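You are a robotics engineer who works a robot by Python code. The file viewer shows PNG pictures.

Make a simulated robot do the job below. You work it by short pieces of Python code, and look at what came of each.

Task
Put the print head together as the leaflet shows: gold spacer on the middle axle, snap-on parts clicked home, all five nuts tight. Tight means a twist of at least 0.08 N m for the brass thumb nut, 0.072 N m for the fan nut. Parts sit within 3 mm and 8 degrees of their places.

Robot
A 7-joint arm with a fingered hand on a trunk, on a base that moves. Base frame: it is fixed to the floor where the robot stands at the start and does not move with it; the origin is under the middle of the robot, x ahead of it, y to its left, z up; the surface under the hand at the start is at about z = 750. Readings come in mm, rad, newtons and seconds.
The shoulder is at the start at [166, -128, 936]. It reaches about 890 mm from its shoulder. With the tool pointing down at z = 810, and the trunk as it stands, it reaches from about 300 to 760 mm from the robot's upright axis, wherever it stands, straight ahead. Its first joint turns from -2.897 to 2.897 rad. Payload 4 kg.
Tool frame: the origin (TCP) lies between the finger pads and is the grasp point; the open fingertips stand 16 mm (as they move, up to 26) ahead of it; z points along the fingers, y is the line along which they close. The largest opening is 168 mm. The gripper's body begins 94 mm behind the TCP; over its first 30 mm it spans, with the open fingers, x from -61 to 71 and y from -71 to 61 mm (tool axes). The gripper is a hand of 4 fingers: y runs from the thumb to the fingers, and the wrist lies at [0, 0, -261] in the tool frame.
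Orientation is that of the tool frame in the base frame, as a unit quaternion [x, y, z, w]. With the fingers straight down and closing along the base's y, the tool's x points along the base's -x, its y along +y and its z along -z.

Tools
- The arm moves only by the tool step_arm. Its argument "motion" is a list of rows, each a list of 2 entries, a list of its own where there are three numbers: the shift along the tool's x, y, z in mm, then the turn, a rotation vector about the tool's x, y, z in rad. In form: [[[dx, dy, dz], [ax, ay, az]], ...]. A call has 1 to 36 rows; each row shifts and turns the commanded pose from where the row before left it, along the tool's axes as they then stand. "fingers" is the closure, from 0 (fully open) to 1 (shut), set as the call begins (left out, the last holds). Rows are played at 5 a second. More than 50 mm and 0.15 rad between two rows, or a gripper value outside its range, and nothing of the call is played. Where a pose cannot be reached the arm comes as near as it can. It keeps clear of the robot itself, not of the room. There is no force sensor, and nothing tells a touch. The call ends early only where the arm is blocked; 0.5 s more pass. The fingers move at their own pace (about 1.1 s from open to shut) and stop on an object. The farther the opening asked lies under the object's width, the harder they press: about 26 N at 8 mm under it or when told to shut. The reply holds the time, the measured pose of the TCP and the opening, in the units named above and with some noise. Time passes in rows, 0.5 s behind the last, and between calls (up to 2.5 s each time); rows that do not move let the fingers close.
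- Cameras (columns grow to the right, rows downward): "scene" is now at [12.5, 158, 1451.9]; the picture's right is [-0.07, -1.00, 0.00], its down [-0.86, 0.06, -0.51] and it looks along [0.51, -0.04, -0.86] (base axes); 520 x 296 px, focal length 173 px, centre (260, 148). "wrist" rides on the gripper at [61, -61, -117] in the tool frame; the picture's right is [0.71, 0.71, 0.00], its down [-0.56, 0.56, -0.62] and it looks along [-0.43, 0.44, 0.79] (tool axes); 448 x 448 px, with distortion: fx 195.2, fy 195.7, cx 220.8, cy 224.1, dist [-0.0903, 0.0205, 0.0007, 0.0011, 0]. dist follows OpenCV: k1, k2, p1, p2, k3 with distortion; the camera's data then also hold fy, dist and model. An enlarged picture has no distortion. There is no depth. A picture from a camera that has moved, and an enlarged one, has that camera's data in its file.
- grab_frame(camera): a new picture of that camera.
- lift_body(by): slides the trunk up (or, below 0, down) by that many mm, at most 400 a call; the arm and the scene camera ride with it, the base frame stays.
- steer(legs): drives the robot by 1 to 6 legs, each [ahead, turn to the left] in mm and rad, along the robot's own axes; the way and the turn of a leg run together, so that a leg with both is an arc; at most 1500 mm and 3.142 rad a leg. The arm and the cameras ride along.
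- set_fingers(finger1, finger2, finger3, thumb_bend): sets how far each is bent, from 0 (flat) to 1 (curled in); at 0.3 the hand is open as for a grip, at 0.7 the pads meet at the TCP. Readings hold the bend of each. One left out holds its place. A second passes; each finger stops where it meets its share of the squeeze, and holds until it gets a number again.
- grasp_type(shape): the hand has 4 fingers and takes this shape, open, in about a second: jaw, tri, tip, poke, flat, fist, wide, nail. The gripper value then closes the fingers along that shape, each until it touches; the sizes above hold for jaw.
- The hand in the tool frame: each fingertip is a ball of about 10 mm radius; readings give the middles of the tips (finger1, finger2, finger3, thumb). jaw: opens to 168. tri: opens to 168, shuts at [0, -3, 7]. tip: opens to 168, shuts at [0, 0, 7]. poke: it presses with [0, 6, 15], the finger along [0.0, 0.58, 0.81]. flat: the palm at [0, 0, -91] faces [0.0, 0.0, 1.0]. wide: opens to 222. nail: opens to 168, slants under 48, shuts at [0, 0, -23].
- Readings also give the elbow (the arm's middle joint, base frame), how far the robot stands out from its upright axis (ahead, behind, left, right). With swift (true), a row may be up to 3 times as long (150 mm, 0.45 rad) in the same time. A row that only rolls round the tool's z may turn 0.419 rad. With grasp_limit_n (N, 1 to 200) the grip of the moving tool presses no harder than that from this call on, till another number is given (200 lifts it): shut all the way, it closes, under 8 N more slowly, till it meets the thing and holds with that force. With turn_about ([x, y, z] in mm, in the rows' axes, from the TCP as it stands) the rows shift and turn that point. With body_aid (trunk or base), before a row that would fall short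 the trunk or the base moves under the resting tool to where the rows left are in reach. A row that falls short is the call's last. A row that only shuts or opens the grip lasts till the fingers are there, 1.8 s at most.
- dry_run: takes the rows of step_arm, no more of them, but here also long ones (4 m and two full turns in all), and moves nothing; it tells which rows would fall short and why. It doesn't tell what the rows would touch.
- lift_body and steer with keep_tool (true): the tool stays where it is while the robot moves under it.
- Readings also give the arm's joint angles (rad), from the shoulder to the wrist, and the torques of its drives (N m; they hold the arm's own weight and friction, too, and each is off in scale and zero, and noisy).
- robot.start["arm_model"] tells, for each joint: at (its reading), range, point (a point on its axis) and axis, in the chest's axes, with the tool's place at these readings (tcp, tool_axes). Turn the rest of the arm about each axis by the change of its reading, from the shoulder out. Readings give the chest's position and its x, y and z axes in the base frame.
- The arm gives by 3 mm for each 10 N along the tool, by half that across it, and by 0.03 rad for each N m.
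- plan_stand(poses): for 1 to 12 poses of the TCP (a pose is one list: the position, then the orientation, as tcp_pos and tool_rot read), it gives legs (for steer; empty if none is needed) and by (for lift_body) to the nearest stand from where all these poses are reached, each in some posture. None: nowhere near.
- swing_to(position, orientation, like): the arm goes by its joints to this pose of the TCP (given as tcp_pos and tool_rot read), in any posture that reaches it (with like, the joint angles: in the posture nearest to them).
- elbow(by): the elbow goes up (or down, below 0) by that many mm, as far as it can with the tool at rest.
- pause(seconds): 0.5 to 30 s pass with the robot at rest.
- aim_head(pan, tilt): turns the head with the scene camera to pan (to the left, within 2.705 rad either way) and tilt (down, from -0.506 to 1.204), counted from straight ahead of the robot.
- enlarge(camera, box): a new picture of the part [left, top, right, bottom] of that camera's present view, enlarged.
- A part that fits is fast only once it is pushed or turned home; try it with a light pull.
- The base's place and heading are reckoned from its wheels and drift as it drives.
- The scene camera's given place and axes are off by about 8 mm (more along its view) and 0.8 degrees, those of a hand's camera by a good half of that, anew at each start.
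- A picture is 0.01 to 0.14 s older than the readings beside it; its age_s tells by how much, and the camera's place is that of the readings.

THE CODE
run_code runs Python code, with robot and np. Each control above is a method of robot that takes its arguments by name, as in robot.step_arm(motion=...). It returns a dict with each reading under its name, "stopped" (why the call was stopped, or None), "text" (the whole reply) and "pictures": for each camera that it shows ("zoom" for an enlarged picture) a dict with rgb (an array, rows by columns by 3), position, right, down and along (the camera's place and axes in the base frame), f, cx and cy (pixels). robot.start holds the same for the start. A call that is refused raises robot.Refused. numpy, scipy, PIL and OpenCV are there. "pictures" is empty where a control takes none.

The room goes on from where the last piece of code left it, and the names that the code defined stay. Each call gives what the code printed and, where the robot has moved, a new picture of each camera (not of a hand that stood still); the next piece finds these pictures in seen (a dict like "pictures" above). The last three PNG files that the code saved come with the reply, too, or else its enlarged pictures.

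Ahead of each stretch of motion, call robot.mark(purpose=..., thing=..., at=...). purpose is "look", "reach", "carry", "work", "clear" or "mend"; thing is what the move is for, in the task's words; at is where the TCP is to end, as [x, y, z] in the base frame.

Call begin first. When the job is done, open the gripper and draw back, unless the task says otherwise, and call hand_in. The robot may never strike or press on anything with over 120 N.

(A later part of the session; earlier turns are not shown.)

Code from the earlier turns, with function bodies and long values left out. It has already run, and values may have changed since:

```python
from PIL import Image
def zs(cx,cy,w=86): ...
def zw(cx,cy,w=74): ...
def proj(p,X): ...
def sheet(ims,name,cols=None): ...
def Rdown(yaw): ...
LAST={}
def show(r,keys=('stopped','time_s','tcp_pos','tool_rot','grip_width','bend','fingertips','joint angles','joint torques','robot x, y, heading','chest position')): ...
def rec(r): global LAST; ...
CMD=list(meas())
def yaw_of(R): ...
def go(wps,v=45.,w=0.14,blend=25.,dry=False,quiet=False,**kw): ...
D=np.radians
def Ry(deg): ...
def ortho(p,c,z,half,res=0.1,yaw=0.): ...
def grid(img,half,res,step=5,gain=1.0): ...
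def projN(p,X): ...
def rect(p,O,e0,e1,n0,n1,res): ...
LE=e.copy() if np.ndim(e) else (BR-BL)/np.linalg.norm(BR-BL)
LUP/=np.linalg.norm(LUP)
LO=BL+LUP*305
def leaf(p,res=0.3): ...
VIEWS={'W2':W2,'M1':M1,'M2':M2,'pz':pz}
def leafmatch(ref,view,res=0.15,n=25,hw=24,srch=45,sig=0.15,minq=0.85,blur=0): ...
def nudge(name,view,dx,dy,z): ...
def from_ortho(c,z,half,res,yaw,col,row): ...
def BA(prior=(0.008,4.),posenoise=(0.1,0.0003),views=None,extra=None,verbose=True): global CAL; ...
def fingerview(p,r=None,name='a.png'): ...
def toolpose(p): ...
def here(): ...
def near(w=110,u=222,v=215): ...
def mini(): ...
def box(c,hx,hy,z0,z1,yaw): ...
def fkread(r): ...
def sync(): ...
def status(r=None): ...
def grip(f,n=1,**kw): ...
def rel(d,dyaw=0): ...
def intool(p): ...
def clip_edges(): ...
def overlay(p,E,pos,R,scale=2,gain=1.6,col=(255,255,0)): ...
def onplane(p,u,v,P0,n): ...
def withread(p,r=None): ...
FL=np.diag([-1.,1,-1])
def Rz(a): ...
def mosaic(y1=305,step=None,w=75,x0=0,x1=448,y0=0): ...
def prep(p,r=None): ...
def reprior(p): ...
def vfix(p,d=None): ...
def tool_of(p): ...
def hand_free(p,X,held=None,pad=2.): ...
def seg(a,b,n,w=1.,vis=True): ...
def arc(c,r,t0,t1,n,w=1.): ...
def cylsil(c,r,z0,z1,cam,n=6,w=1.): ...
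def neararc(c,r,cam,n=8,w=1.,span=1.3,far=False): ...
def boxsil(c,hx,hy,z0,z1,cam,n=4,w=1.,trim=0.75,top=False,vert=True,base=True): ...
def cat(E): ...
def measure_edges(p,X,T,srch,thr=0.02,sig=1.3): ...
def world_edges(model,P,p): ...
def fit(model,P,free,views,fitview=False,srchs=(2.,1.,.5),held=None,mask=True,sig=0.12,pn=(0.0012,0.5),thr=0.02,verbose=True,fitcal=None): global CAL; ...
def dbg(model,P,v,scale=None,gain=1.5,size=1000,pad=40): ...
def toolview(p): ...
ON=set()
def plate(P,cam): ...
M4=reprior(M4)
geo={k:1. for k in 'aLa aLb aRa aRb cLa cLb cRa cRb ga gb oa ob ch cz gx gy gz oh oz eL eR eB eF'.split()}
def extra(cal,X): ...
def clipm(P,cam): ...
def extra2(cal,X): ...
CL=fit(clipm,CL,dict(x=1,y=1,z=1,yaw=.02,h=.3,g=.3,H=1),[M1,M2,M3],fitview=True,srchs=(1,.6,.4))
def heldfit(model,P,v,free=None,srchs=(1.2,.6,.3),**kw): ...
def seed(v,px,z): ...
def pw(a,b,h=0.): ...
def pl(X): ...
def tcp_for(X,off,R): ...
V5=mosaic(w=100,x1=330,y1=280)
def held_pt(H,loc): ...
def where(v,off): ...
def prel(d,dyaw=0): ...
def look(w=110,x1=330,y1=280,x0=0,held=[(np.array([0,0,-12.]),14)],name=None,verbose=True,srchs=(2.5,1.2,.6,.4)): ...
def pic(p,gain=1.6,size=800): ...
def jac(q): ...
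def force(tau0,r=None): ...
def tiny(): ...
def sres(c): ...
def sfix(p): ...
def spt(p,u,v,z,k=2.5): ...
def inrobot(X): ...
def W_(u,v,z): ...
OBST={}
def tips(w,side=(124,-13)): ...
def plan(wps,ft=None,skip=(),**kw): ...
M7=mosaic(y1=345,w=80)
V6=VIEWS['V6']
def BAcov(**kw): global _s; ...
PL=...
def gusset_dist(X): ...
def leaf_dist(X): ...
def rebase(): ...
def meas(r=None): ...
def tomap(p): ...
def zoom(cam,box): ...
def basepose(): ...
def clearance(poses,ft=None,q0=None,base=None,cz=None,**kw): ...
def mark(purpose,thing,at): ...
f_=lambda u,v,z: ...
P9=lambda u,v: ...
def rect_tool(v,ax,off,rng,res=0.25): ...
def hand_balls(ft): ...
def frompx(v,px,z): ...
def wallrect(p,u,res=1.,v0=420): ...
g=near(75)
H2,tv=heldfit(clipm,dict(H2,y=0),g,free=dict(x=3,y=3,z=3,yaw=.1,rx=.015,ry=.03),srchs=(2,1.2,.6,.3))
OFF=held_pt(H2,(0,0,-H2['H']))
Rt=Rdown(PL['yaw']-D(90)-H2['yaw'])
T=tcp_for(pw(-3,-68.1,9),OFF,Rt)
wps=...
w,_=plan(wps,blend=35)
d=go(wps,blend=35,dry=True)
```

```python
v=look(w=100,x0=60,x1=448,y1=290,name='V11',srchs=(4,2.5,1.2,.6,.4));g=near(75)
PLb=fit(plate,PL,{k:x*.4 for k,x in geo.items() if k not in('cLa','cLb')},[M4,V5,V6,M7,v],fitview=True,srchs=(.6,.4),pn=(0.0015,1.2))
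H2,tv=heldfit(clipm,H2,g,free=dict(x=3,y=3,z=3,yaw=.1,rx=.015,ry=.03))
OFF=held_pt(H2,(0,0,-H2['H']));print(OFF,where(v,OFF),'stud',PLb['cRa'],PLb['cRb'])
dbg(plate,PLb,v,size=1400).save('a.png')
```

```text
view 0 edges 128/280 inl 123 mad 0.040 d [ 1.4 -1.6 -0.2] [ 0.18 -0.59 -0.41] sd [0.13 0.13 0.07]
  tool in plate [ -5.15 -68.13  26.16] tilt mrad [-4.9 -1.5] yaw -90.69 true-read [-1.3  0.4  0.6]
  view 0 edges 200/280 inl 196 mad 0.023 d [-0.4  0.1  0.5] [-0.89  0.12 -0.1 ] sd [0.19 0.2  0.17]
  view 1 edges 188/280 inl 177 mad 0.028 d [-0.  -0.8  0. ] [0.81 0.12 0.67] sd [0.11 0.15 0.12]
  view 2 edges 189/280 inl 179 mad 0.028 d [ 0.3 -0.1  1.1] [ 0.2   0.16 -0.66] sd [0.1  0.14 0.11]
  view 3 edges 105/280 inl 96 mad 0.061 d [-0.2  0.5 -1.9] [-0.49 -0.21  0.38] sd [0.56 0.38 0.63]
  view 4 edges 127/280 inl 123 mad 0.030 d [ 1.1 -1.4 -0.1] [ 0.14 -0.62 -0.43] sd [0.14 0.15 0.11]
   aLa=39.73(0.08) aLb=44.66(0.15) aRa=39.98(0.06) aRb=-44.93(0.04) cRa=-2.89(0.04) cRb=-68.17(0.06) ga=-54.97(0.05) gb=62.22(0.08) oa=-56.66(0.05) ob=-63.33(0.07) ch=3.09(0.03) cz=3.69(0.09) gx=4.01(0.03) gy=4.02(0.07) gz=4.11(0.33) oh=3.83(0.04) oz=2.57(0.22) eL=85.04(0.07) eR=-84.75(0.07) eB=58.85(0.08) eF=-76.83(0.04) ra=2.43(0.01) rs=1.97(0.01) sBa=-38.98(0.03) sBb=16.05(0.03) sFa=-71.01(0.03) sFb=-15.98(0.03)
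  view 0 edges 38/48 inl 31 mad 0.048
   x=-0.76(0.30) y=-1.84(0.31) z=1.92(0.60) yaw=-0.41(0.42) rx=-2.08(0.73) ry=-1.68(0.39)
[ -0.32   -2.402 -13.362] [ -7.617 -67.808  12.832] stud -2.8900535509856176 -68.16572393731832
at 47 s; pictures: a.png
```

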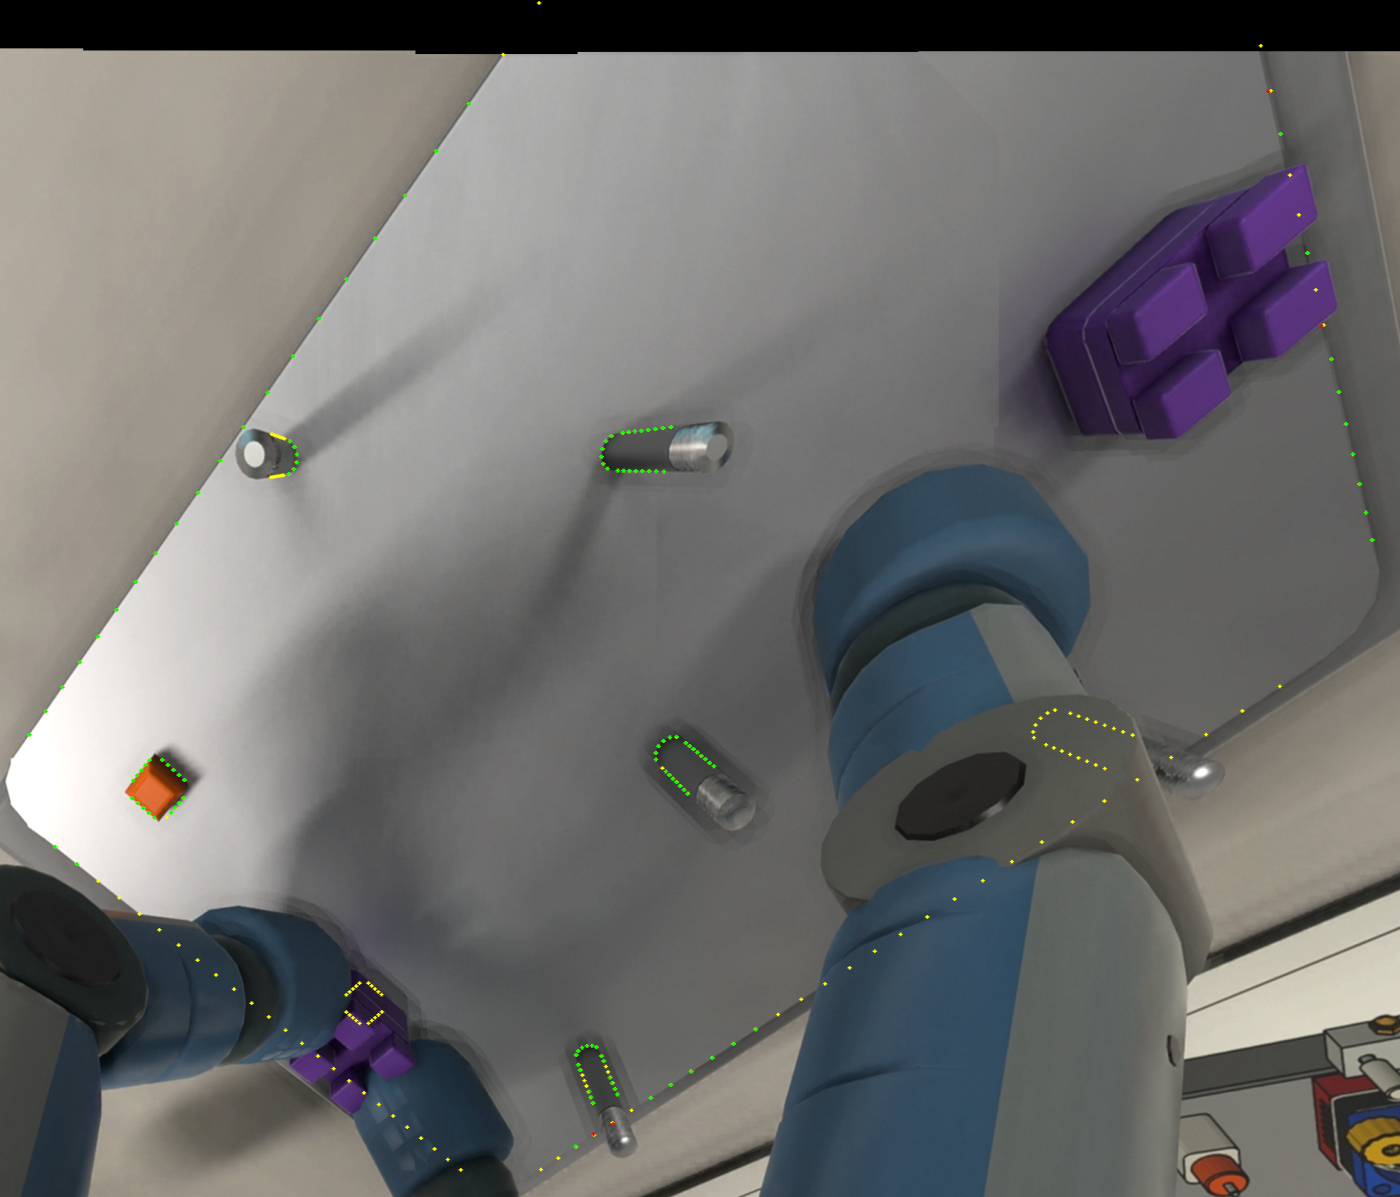

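```python
PL=PLb
def score(model,P,p,mask=False,held=None,thr=0.02):
    X,T,w=world_edges(model,P,p);e,n,ok,wt,mm=measure_edges(p,X,T,0.35,thr);ok&=w>0
    if mask: ok&=hand_free(p,X,held)
    r=((projN(p,X)[0]-e)*n).sum(1)*mm
    return (np.exp(-.5*(r/0.1)**2)*wt/mm*w)[ok].sum()
def coarse(model,P,p,rng=2.5,step=0.3,yaws=(0,),**kw):
    best=(-1,None)
    for dy_ in yaws:
        for dx in np.arange(-rng,rng+1e-6,step):
            for dy in np.arange(-rng,rng+1e-6,step):
                Q=dict(P,x=P['x']+dx,y=P['y']+dy,yaw=P['yaw']+D(dy_));s=score(model,Q,p,**kw)
                if s>best[0]: best=(s,Q)
    return best[1]
def heldfit(model,P,v,free=None,rng=2.1,yaws=(0,),srchs=(.5,.3),**kw):
    tv=toolview(v)
    if rng: P=coarse(model,P,tv,rng,yaws=yaws)
    P=fit(model,P,free or dict(x=3,y=3,z=1,yaw=.1,rx=.015,ry=.03),[tv],srchs=srchs,mask=False,**kw);return P,tv
H2,tv=heldfit(clipm,dict(H2,x=1.2,y=0,z=-2.65,rx=0,ry=0,yaw=0),g)
OFF=held_pt(H2,(0,0,-H2['H']));print(OFF,where(v,OFF))
sheet([pic(g,size=600),dbg(clipm,H2,tv,size=600)],'a.png')
```

```text
view 0 edges 36/48 inl 35 mad 0.029
   x=1.22(0.22) y=0.31(0.22) z=-2.33(0.43) yaw=0.15(0.37) rx=-0.34(0.62) ry=0.03(0.35)
[  1.21    0.218 -17.63 ] [ -5.035 -69.375   8.555]
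at 47 s; pictures: a.png
```

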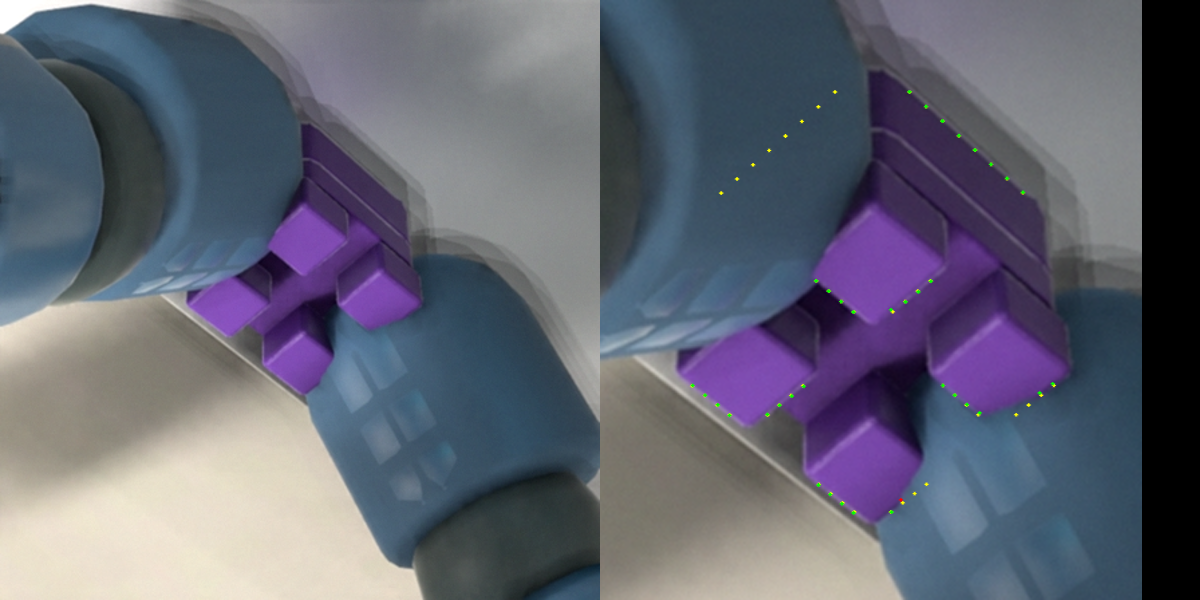

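```python
go([prel((2.08,1.27,-3),0.5)],v=4)
v=look(w=110,x0=100,x1=430,y1=260);print(where(v,OFF));tiny()
```

```text
t 48.4 tcp [ 501.9 -204.4  798.4] err [-1.  -0.7  0.5] roterr mrad [-4.  1. -1.] yaw -86.8 w 16.3
   q [1.763, -1.082, 0.66, 1.967, 0.003, 0.515, -0.89] tau [-0.26, -0.69, -13.61, -3.15, -0.01, -0.09, -0.02] cz 1105.4 tips [0.0, 13.7, 5.7] [0.1, -13.8, 5.0]
  view 0 edges 125/280 inl 123 mad 0.029 d [ 3.2 -0.7  1. ] [-0.17 -0.27  0.73] sd [0.16 0.13 0.07]
  tool in plate [ -2.44 -66.43  23.99] tilt mrad [-4.2  0.6] yaw -90.18 true-read [ 0.  -0.1 -0.5]
[ -2.3   -67.626   6.361]
at 48 s; pictures: scene, wrist, z.png
```

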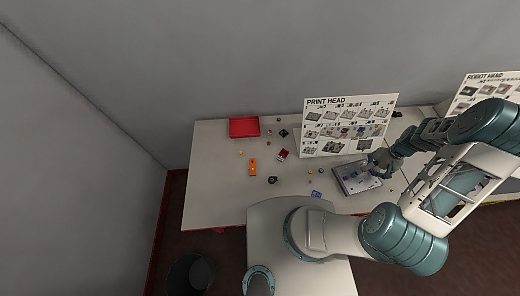

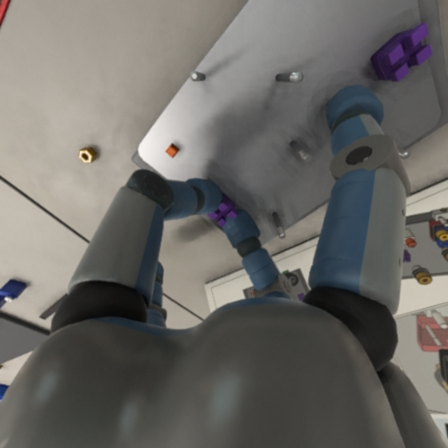

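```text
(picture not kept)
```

```python
tau0=np.array(LAST['joint torques'])
go([prel((-0.4,-0.3,-1.5)),prel((-0.4,-0.3,-6.2))],v=3,blend=1);print('F',force(tau0))
F=force(tau0)
if np.hypot(F[0],F[1])<6 and F[2]>-6:
    mark('work','second purple clip',CMD[0])
    go([rel((0,0,-5))],v=3);print('F',force(tau0))
ON.add('cR')
def check_clip(H):
    v=look(w=110,x0=100,x1=430,y1=260);g=near(75);H,tv=heldfit(clipm,H,g,rng=0.9);print(where(v,held_pt(H,(0,0,-H['H']))));return H
H2=check_clip(H2);tiny()
```

```text
t 49.4 tcp [ 502.8 -205.7  791.7] err [ 0.3 -1.6  0. ] roterr mrad [-4.  1. -1.] yaw -86.8 w 16.3
   q [1.761, -1.075, 0.679, 1.96, 0.002, 0.503, -0.894] tau [-0.22, -0.29, -13.75, -3.76, 0.12, -0.14, -0.04] cz 1105.4 tips [0.0, 13.7, 5.7] [0.1, -13.8, 5.0]
F [-0.09  -0.579  0.73 ]
t 50.4 tcp [ 502.5 -205.1  791.5] err [ 0.  -1.   4.8] roterr mrad [-6. -0. -1.] yaw -86.8 w 16.5
   q [1.759, -1.075, 0.684, 1.96, 0.003, 0.497, -0.894] tau [-0.21, 0.09, -8.42, -1.75, 0.15, -0.47, 0.03] cz 1104.3 tips [0.0, 13.7, 5.7] [0.1, -13.8, 5.0]
F [  0.586  -1.68  -15.064]
  view 0 edges 114/260 inl 109 mad 0.038 d [ 2.4 -0.8  0.5] [-0.74 -1.03  0.05] sd [0.19 0.17 0.07]
  tool in plate [ -2.81 -67.5   17.08] tilt mrad [-3.9 -2.4] yaw -90.16 true-read [-0.9 -0.5 -0.5]
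  view 0 edges 38/48 inl 37 mad 0.044
   x=0.59(0.23) y=-0.24(0.23) z=-1.56(0.44) yaw=-0.17(0.38) rx=-0.38(0.64) ry=0.20(0.36)
[ -3.213 -68.08    0.218]
at 50 s; pictures: scene, wrist, z.png
```

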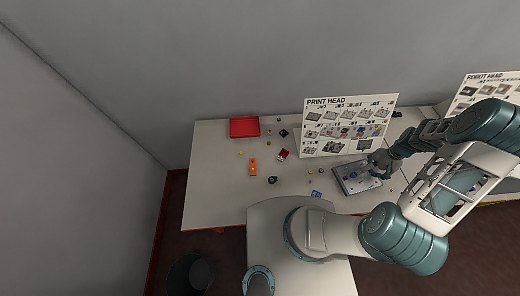

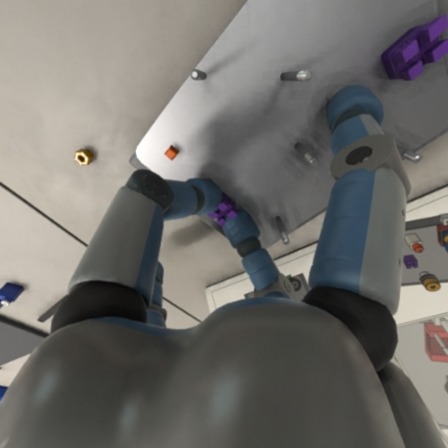

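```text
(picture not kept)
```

```python
go([rel((0,0,7.4))],v=4);print('F',force(tau0))
H2=check_clip(H2)
X=pw(-3,-68,15.5);OBST['cR']=(X[0],X[1],11.3,X[2])
v=VIEWS['V11'];Xg=frompx(v,(92.5,155.5),758);print('gold',Xg)
grid(ortho(vfix(v),Xg,758,14,0.04),0,0.04,gain=1.3).save('a.png')
```

```text
t 51.5 tcp [ 503.6 -205.7  791.6] err [ 1.1 -1.6 -2.5] roterr mrad [-3. -0. -1.] yaw -86.8 w 16.2
   q [1.759, -1.073, 0.675, 1.965, 0.002, 0.501, -0.894] tau [0.07, 0.25, -15.41, -3.81, 0.37, 0.23, -0.01] cz 1105.0 tips [0.0, 13.7, 5.7] [0.4, -15.0, 5.3]
F [-1.663 -0.016  6.253]
  view 0 edges 114/260 inl 111 mad 0.039 d [ 2.5 -1.2 -0.2] [-0.06 -0.42 -0.58] sd [0.19 0.16 0.07]
  tool in plate [ -2.69 -67.14  18.12] tilt mrad [-3.8 -0.6] yaw -90.15 true-read [-1.9  0.5  0.4]
  view 0 edges 38/48 inl 36 mad 0.041
   x=0.70(0.24) y=-0.53(0.23) z=-2.16(0.45) yaw=-0.46(0.38) rx=-0.42(0.65) ry=-0.10(0.38)
[ -3.409 -67.871   0.662]
gold [ 400.486 -266.499  758.   ]
at 52 s; pictures: scene, wrist, a.png
```

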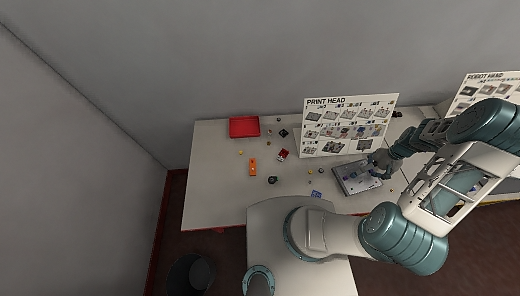

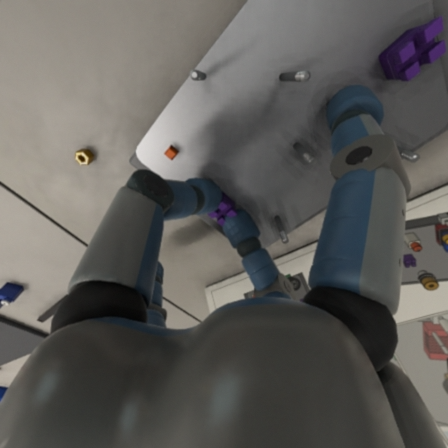

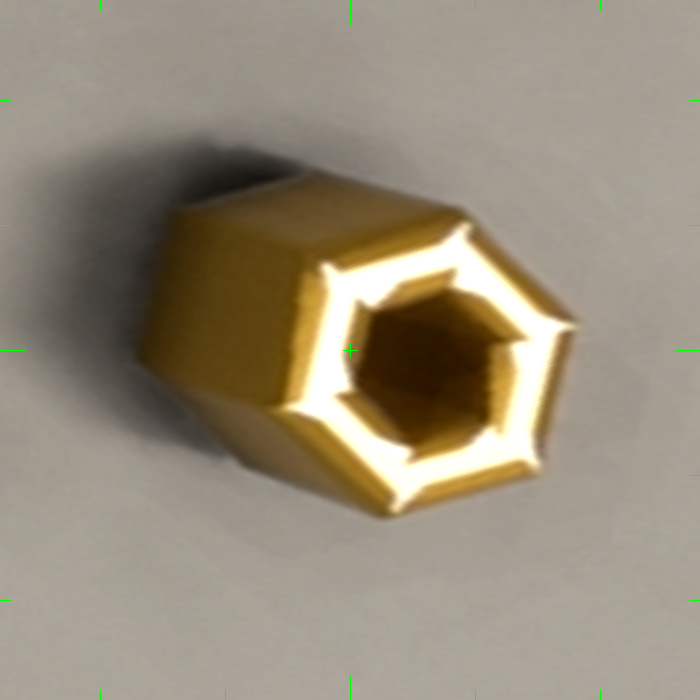

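```python
mark('clear','second purple clip',CMD[0]+[0,0,55])
grip(0.83)
sync();go([rel((0,0,58))],v=30)
GOLD=np.array([399.9,-269.6,758]);OBST['gold']=(399.9,-269.6,6,758)
mark('reach','gold spacer',GOLD)
r=rec(robot.grasp_type(shape='nail'));show(r,('bend','fingertips','grip_width'))
sync();wps=[(np.array([410,-265,845.]),Ry(-75)),(np.array([399.9,-269.6,810]),Ry(-75))]
w,_=plan(wps)
go(wps,fingers=0.875);show(LAST,('bend','fingertips','grip_width'))
```

```text
t 52.9 tcp [ 502.6 -204.9  794.9] err [ 0.1 -0.8  0.8] roterr mrad [-4.  1. -1.] yaw -86.8 w 29.2
   q [1.759, -1.073, 0.67, 1.965, 0.003, 0.504, -0.894] tau [0.03, -0.45, -13.51, -3.26, -0.03, -0.05, -0.04] cz 1105.1 tips [0.0, 22.5, 6.0] [0.5, -24.2, 7.5]
t 54.2 tcp [ 501.8 -207.   852.3] err [-0.8 -2.1 -0.6] roterr mrad [ 0. -0.  0.] yaw -86.8 w 29.4
   q [1.815, -1.138, 0.534, 1.939, 0.003, 0.668, -0.887] tau [-0.28, -0.57, -12.77, -4.4, -0.09, -0.06, -0.07] cz 1107.0 tips [-0.4, 23.9, 6.0] [0.5, -24.2, 7.5]
bend [0.04, 0.31, 0.05, 0.3]
fingertips [[124.1, 0.2, -13.0], [0.3, 91.5, 8.4], [-123.8, -0.2, -12.8], [-0.4, -91.6, 6.7]]
grip_width 167.2
clear {'ik': (-0.0, 13), 'arm-leaf': (226.1, 0), 'hand-leaf': (53.4, 0), 'wall': (318.5, 0), 'table': (39.1, 13)} q [ 1.97 -1.01  0.69  1.84 -0.    0.61 -1.38]
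t 56.8 tcp [ 401.9 -267.3  809.9] err [ 2.   2.3 -0.1] roterr mrad [ 6. -2. -1.] yaw -75.0 w 65.0
   q [1.941, -0.977, 0.686, 1.862, -0.003, 0.599, -1.377] tau [-0.26, -0.66, -14.53, -3.59, 0.08, -0.02, 0.0] cz 1107.0 tips [-0.1, 46.4, 3.8] [-0.3, -38.1, -9.5]
bend [0.04, 0.53, 0.05, 0.45]
fingertips [[124.1, 0.2, -13.0], [-0.1, 46.4, 3.8], [-123.8, -0.2, -12.8], [-0.3, -38.1, -9.5]]
grip_width 65.0
at 57 s; pictures: scene, wrist
```

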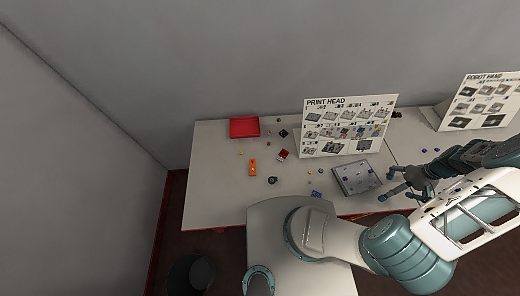

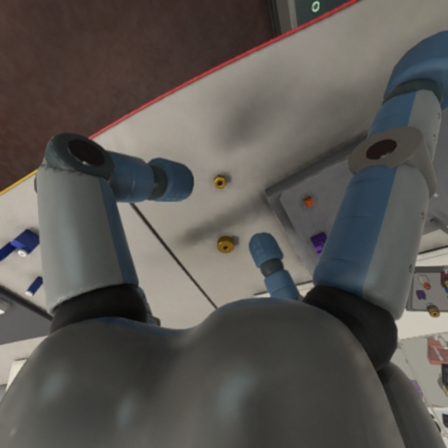

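```python
r=robot.grab_frame(camera='wrist');pic(r['pictures']['wrist'],gain=1.3,size=900).save('a.png')
u=proj(sfix(seen['scene']),meas()[0]+[0,0,20]);pic(zs(u[0],u[1],60),size=1200).save('b.png')
d=robot.dry_run(motion=[[[0,0,0],[0,0,0]]]);print(d['text']);print(meas()[0])
```

```text
every row is in reach
fingertips at the last pose, as now bent (base frame): [[368.0, -149.0, 823.0], [424.0, -262.0, 833.0], [433.0, -388.0, 822.0], [380.0, -274.0, 832.0]]
[ 401.9 -267.3  809.9]
at 57 s; pictures: scene, wrist, a.png, b.png
```

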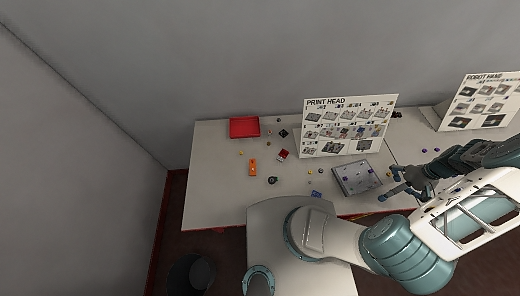

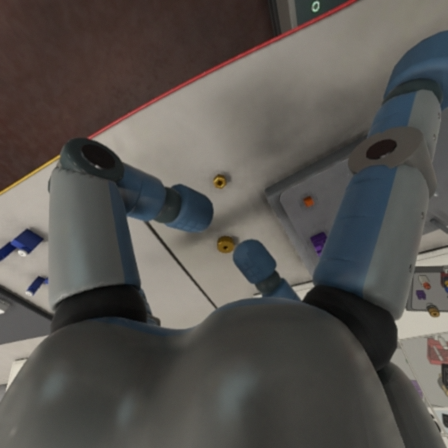

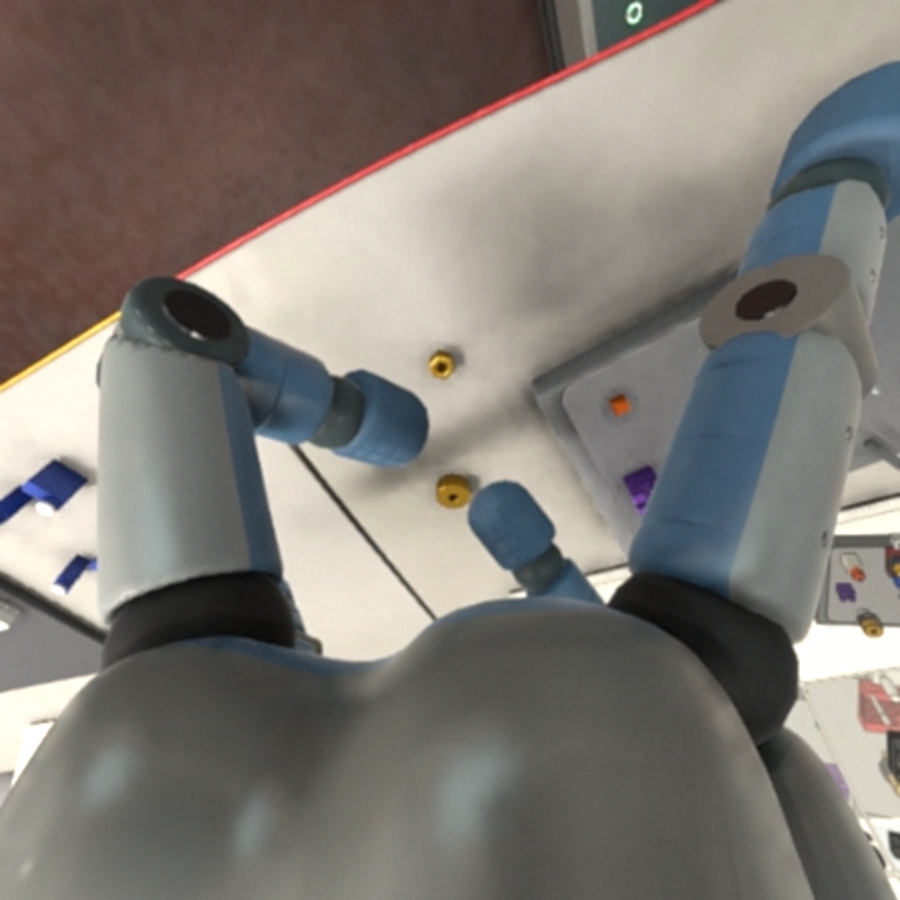

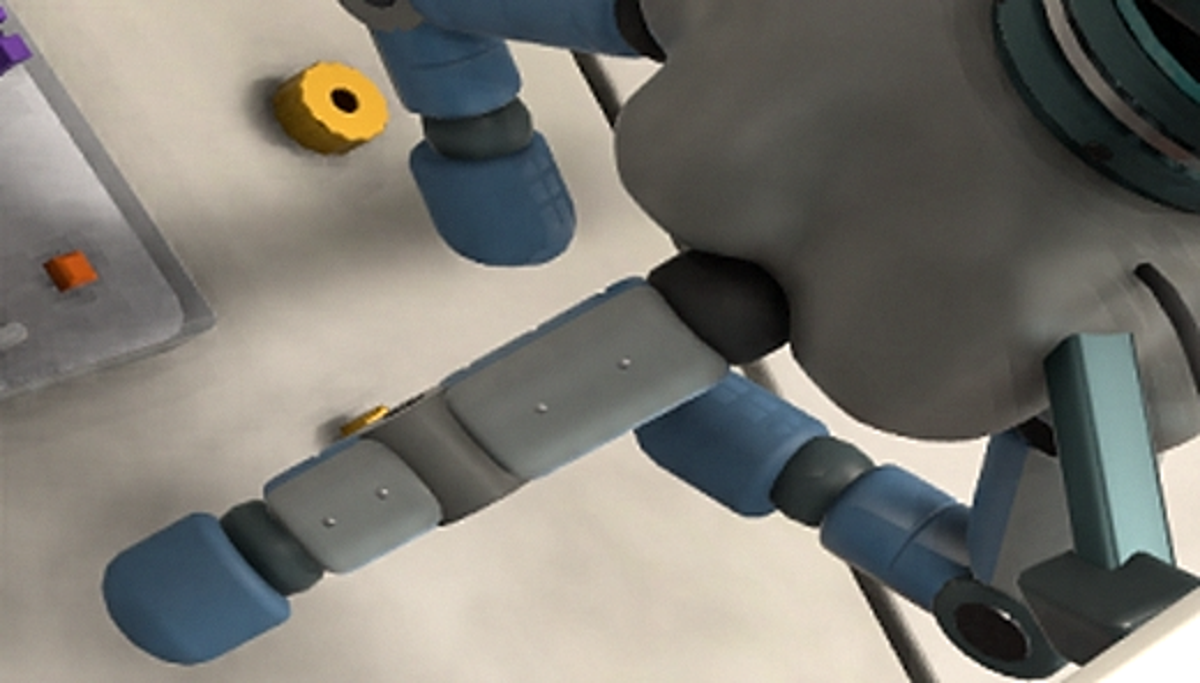

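```python
def fingers(**kw):
    r=rec(robot.set_fingers(**kw));print('t',r['time_s'],'bend',r['bend'],'tips',r['fingertips'],'w',r['grip_width'],'shape',r.get('shape'));return r
fingers(finger2=0.64,thumb_bend=0.64)
```

```text
t 58.8 bend [0.04, 0.76, 0.05, 0.64] tips [[124.1, 0.2, -13.0], [-0.1, 9.0, -18.5], [-123.8, -0.2, -12.8], [0.3, -8.9, -6.3]] w 109.4 shape fingers
at 59 s; pictures: scene, wrist
```

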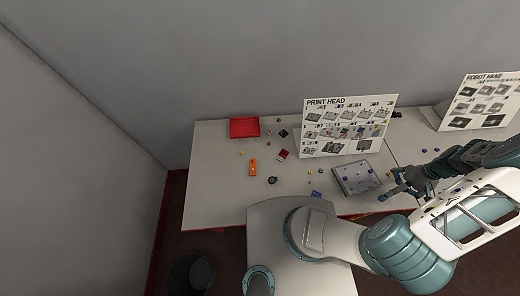

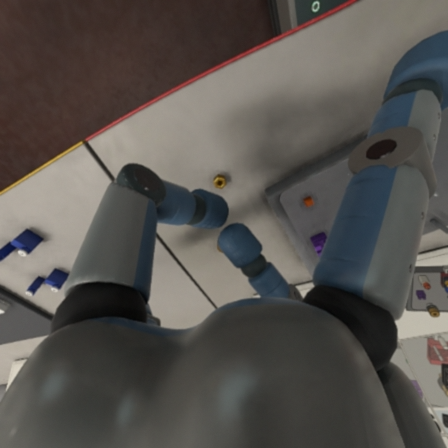

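```python
print(robot.dry_run(motion=[[[0,0,0],[0,0,0]]])['text'])
v=look(w=90,x0=170,x1=400,y1=280,name='V12',held=None,srchs=(3,1.5,.6,.4))
def hexm(P,cam):
    """outline of a hexagonal spacer; origin at its top's middle, corner along +x"""
    E=[];R=P['R'];k=np.arange(7)*np.pi/3;C=np.stack([R*np.cos(k),R*np.sin(k)],1);fa=[]
    for i in range(6):
        m=(C[i]+C[i+1])/2;f=(cam[:2]-m)@m>0;fa.append(f);a=m+(C[i]-m)*.75;b=m+(C[i+1]-m)*.75
        E.append(seg((*a,-P['H']),(*b,-P['H']),6,1,f));E.append(seg((*a,-P['c']),(*b,-P['c']),6,1,not f))
    for i in range(6): E.append(seg((*C[i],-P['H']+1.2),(*C[i],-1.5),5,1,fa[i]!=fa[i-1]))
    return E
GD=dict(x=399.9,y=-269.6,z=758,yaw=D(-15),R=6.2,H=7.6,c=0.4)
GD=coarse(hexm,GD,vfix(v),rng=3,step=.4)
GD=fit(hexm,GD,dict(x=2,y=2,z=.3,yaw=.1,R=.5,H=.5),[v,VIEWS['V11']],srchs=(.8,.5,.3),mask=False)
sheet([dbg(hexm,GD,x,size=600) for x in(v,VIEWS['V11'])],'a.png')
lf=leaf(robot.start['pictures']['wrist'],0.3)
s_=sfix(zs(*proj(sfix(seen['scene']),W_(745,-30,945)),86));L_=rect(s_,LO,-LUP,LE,500,1400,0.3)
Image.fromarray(np.clip(L_[80:480,550:1150]*1.4,0,255).astype(np.uint8)).resize((1500,1000),Image.BICUBIC).save('b.png')
```

```text
every row is in reach
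fingertips at the last pose, as now bent (base frame): [[368.0, -149.0, 823.0], [409.0, -266.0, 827.0], [433.0, -388.0, 822.0], [392.0, -271.0, 815.0]]
  view 0 edges 45/260 inl 40 mad 0.019 d [ 0.5 -0.4  0.5] [ 0.87 -1.17  2.6 ] sd [0.4  0.37 0.46]
  tool in plate [-104.55 -123.5    34.15] tilt mrad [1.  6.4] yaw -78.29 true-read [ 1.1  0.  -1.9]
  view 0 edges 46/46 inl 41 mad 0.053
  view 1 edges 43/46 inl 24 mad 0.166
   x=400.13(0.02) y=-268.63(0.03) z=758.29(0.10) yaw=-14.32(0.74) R=6.36(0.03) H=7.52(0.15)
at 59 s; pictures: scene, wrist, a.png, b.png
```

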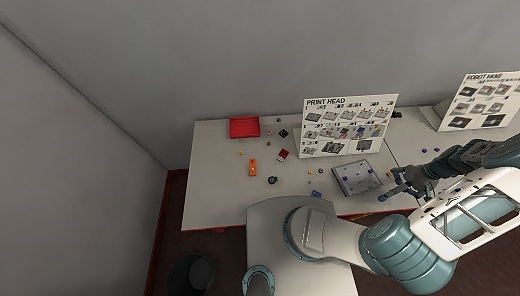

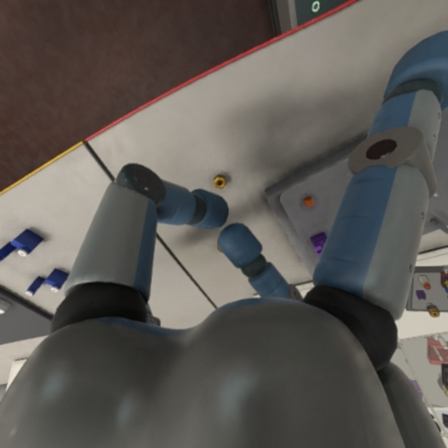

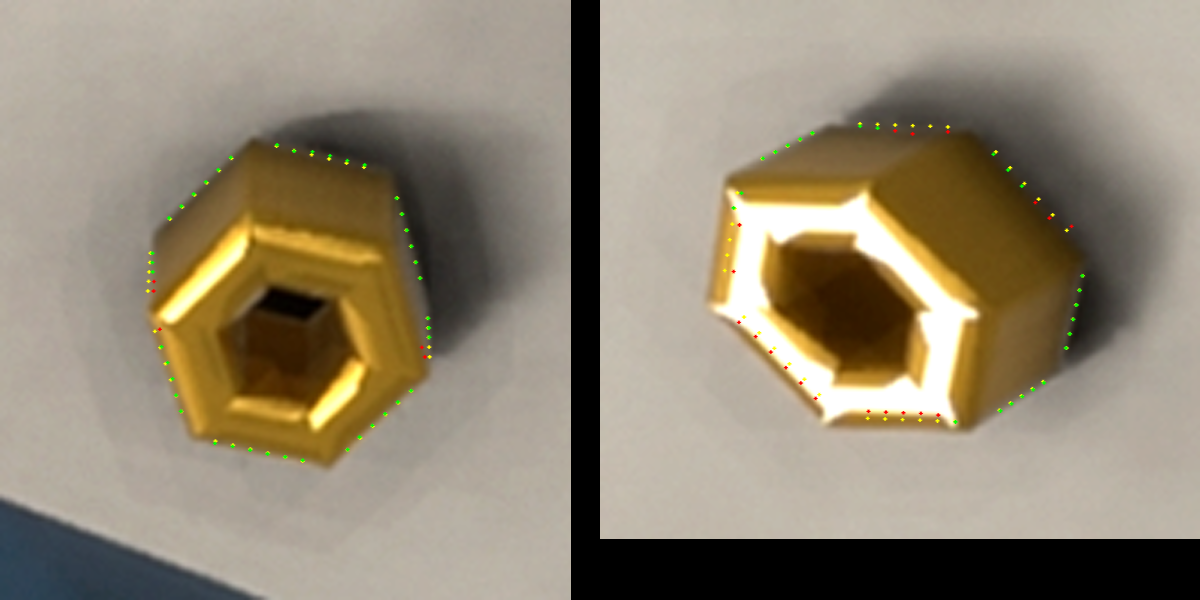

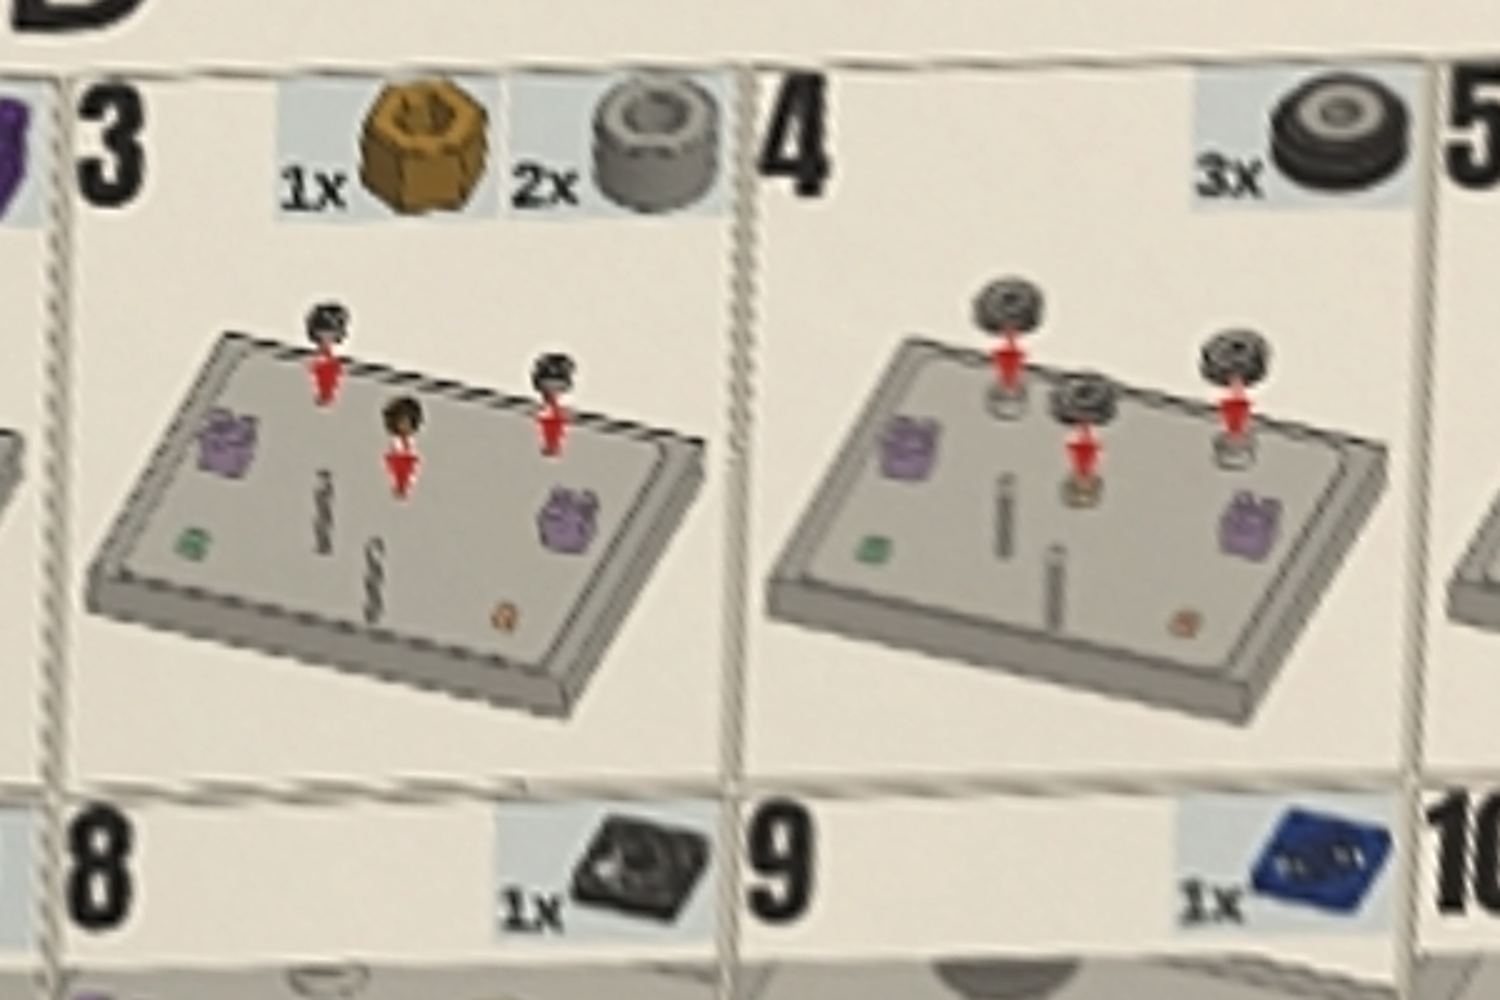

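```python
mark('mend','gold spacer',GOLD+[0,0,10])
r=rec(robot.grasp_type(shape='tip'));show(r,('bend','fingertips','grip_width'))
t,R=tool_of(v);t2=meas()[0];print(t,t2)
CMD[0],CMD[1]=t,R
mark('reach','gold spacer',GOLD+[0,0,10])
R_=Ry(-74.5);G0=np.array([GD['x'],GD['y'],0])
go([(G0+[0,0,806],R_)],v=5,fingers=0.875,grasp_limit_n=20)
print(LAST['fingertips'])
```

```text
bend [0.04, 0.32, 0.05, 0.31]
fingertips [[124.1, 0.2, -13.0], [0.2, 89.0, 8.1], [-123.8, -0.2, -12.8], [-0.1, -89.6, 7.6]]
grip_width 166.3
[ 403.147 -267.197  808.059] [ 402.1 -267.2  810. ]
t 60.9 tcp [ 396.4 -269.5  807.9] err [-3.7 -0.9  1.9] roterr mrad [ 4. -1. -1.] yaw -74.6 w 101.0
   q [1.948, -0.97, 0.693, 1.861, -0.002, 0.593, -1.398] tau [0.32, -0.81, -14.45, -3.43, 0.02, -0.1, -0.02] cz 1107.0 tips [-0.4, 59.8, 6.9] [0.4, -58.4, 6.7]
[[124.1, 0.2, -13.0], [-0.4, 59.8, 6.9], [-123.8, -0.2, -12.8], [0.4, -58.4, 6.7]]
at 61 s; pictures: scene, wrist
```

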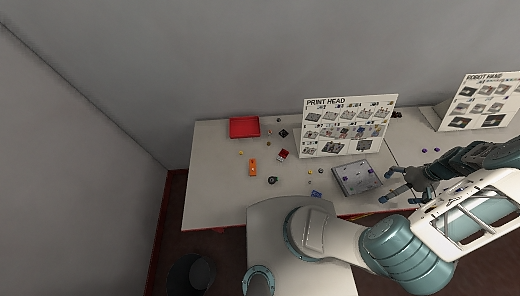

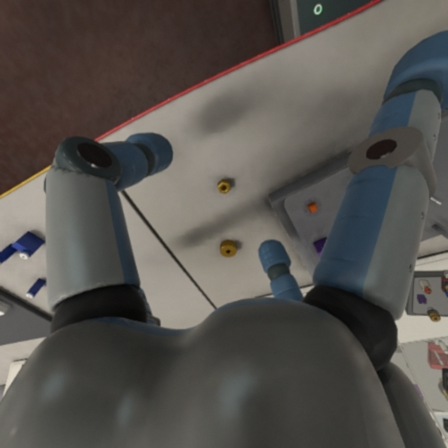

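```python
def tool_guess(X,yaw=0.,pose=None):
    t,R=pose or meas();p=FL@R.T@(np.array(X)-t);return dict(x=p[0],y=p[1],z=p[2],yaw=yaw-yaw_of(R),rx=0,ry=0)
def nearX(X,w=75):
    """enlarged picture round a point of the flipped tool frame"""
    s=robot.start['pictures']['wrist'];u=proj(intool(s),X);return prep(zw(u[0],u[1],w))
def trel(d,dyaw=0):
    """shift given in the flipped tool frame (x, y level; z up)"""
    return rel(Rz(yaw_of(CMD[1]))@np.array(d,float),dyaw)
GD.update(R=6.3,H=7.6)
G=dict(GD,**tool_guess((GD['x'],GD['y'],758),GD['yaw']));g=nearX([G['x'],G['y'],G['z']])
G,tv=heldfit(hexm,G,g,free=dict(x=3,y=3,z=1,yaw=.1),rng=3.6,srchs=(.6,.3))
dbg(hexm,G,tv,size=500).save('a.png')
print(robot.dry_run(motion=[[[0,0,0],[0,0,0]]])['text'])
tau0=np.array(LAST['joint torques'])
dz=G['z']-8+18.5
go([trel((G['x'],G['y'],dz+15)),trel((G['x'],G['y'],dz))],v=12,blend=5);print('F',force(tau0))
g=near(75);G,tv=heldfit(hexm,dict(G,x=0,y=0,z=-10.5),g,free=dict(x=3,y=3,z=1,yaw=.1),srchs=(.6,.3))
sheet([pic(g,size=600),dbg(hexm,G,tv,size=500)],'b.png')
```

```text
view 0 edges 46/46 inl 42 mad 0.070
   x=0.64(0.19) y=1.70(0.19) z=-46.89(0.53) yaw=59.86(0.93)
every row is in reach
fingertips at the last pose, as now bent (base frame): [[364.0, -151.0, 820.0], [422.0, -263.0, 800.0], [431.0, -389.0, 820.0], [377.0, -276.0, 800.0]]
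t 63.3 tcp [ 399.8 -269.8  772.2] err [-2.1 -1.   2.6] roterr mrad [ 4. -1. -1.] yaw -74.6 w 21.3
   q [1.929, -0.949, 0.798, 1.84, -0.002, 0.508, -1.4] tau [0.28, -0.75, -14.75, -2.93, -0.01, -0.13, -0.02] cz 1107.0 tips [0.6, 20.1, 7.0] [-0.3, -20.7, 6.9]
F [0.023 0.143 0.016]
  view 0 edges 46/46 inl 40 mad 0.063
   x=-0.70(0.19) y=0.48(0.20) z=-10.14(0.44) yaw=59.66(0.99)
at 63 s; pictures: scene, wrist, a.png, b.png
```

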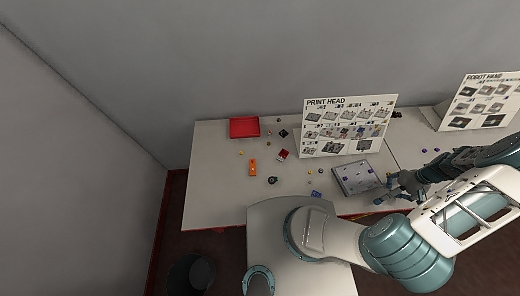

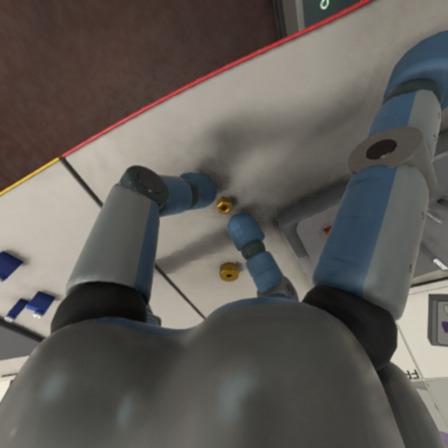

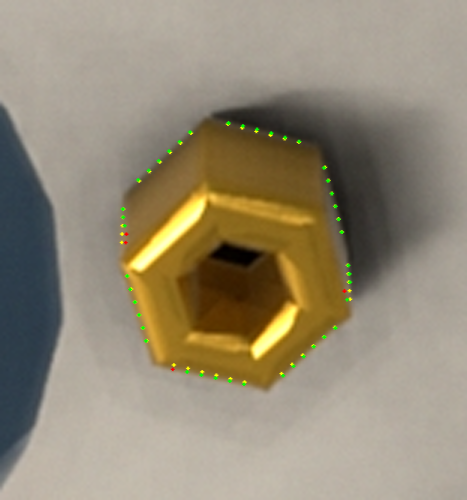

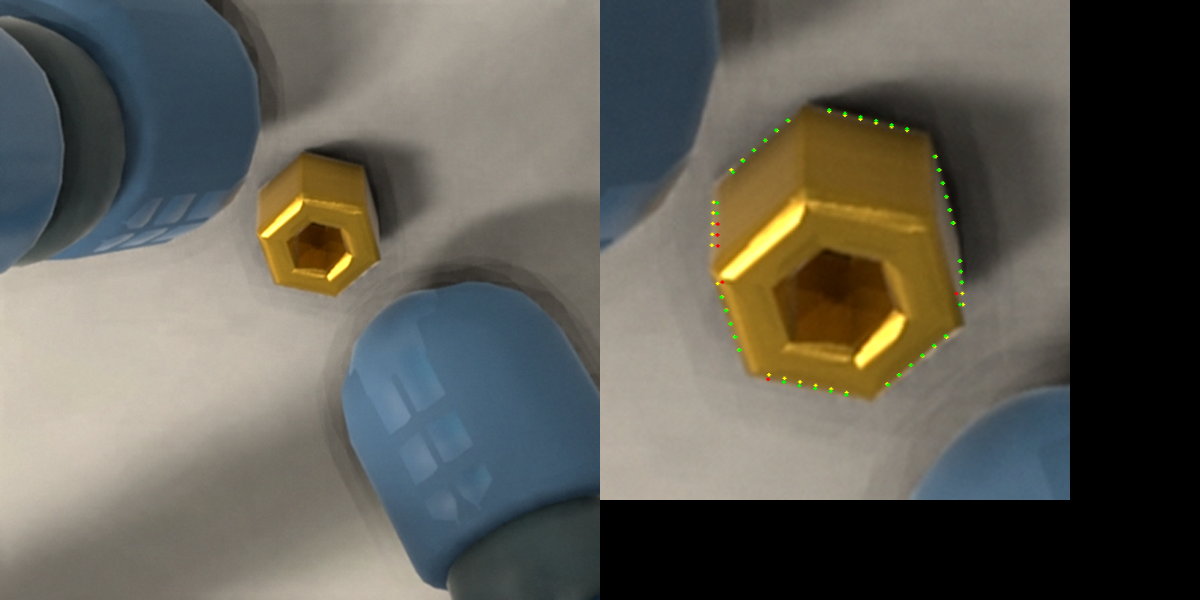

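```python
tau0=np.array(LAST['joint torques'])
go([trel((0.6,1.5,-5))],v=3);print('F',force(tau0))
v=look(w=90,x0=170,x1=400,y1=280,held=None,srchs=(3,1.5,.6,.4));g=near(75)
t,R=tool_of(v);print(t)
G,tv=heldfit(hexm,dict(G,x=.5,y=.5,z=758-t[2]),g,free=dict(x=3,y=3,R=.3,H=.5,yaw=.1),srchs=(.6,.3))
sheet([pic(g,size=600),dbg(hexm,G,tv,size=500)],'b.png')
```

```text
t 64.3 tcp [ 400.8 -272.2  766.6] err [-2.7 -3.2  2. ] roterr mrad [ 3.  0. -2.] yaw -74.6 w 21.5
   q [1.922, -0.946, 0.81, 1.834, -0.002, 0.501, -1.396] tau [-0.62, -1.28, -13.87, -2.68, -0.36, -0.25, 0.0] cz 1107.1 tips [0.6, 20.1, 7.0] [-0.4, -19.4, 6.1]
F [ 1.33   0.111 -2.76 ]
  view 0 edges 11/260 inl 11 mad 0.005 d [-0.1  0.3  0. ] [ 1.92  0.55 -0.71] sd [0.76 0.32 1.88]
  tool in plate [-106.42 -125.96   -5.39] tilt mrad [-0.7  3.5] yaw -77.84 true-read [0.6 2.4 1.9]
[ 401.413 -269.763  768.512]
  view 0 edges 46/46 inl 45 mad 0.046
   x=0.03(0.05) y=0.77(0.05) R=6.48(0.03) H=8.16(0.18) yaw=60.79(0.91)
at 64 s; pictures: scene, wrist, b.png
```

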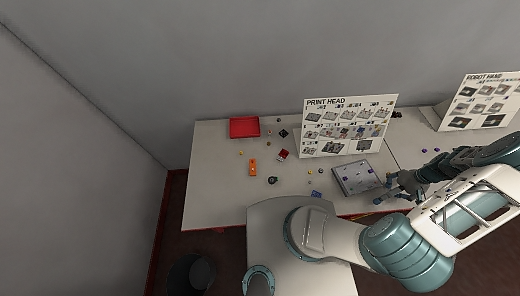

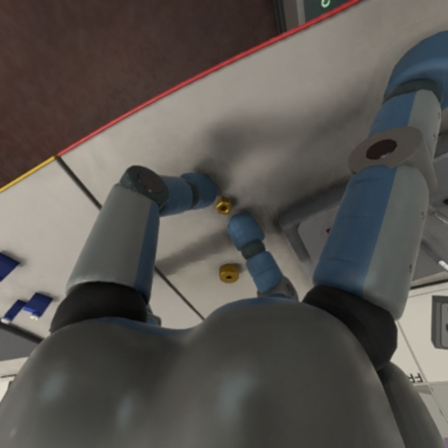

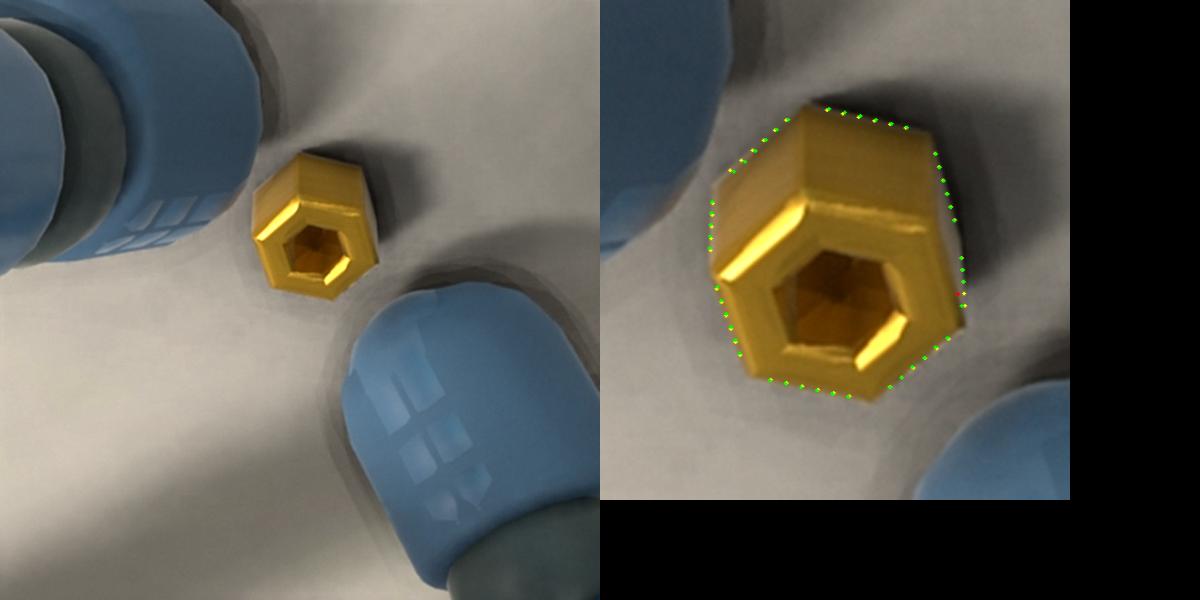

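```python
grip(1.0,grasp_limit_n=6);print(LAST['fingertips']);print('F',force(tau0))
g1=near(75)
mark('carry','gold spacer',pw(0,0,19))
go([rel((0,0,20))],v=8);print(LAST['fingertips'])
g=near(75)
sheet([pic(g1,size=700),pic(g,size=700)],'a.png')
```

```text
t 65.1 tcp [ 401.4 -271.3  768.4] err [-2.1 -2.3  3.8] roterr mrad [ 3.  0. -1.] yaw -74.6 w 7.6
   q [1.92, -0.946, 0.81, 1.834, 0.0, 0.503, -1.396] tau [0.07, -0.1, -13.13, -3.05, -0.25, -0.14, -0.08] cz 1107.1 tips [0.3, 15.0, 7.2] [-0.5, -12.1, 7.2]
[[124.1, 0.2, -13.0], [0.3, 15.0, 7.2], [-123.8, -0.2, -12.8], [-0.5, -12.1, 7.2]]
F [ 0.617 -0.039 -3.444]
t 66.6 tcp [ 401.4 -271.5  786.6] err [-2.1 -2.5  2. ] roterr mrad [ 4. -1. -1.] yaw -74.6 w 8.1
   q [1.943, -0.972, 0.752, 1.838, -0.002, 0.555, -1.393] tau [0.41, -0.74, -14.94, -3.18, -0.02, -0.05, -0.04] cz 1104.6 tips [-0.4, 9.1, 4.4] [-0.1, -8.0, 4.3]
[[103.6, -0.3, 2.0], [-0.4, 9.1, 4.4], [-97.3, 1.0, 4.1], [-0.1, -8.0, 4.3]]
at 67 s; pictures: scene, wrist, a.png
```

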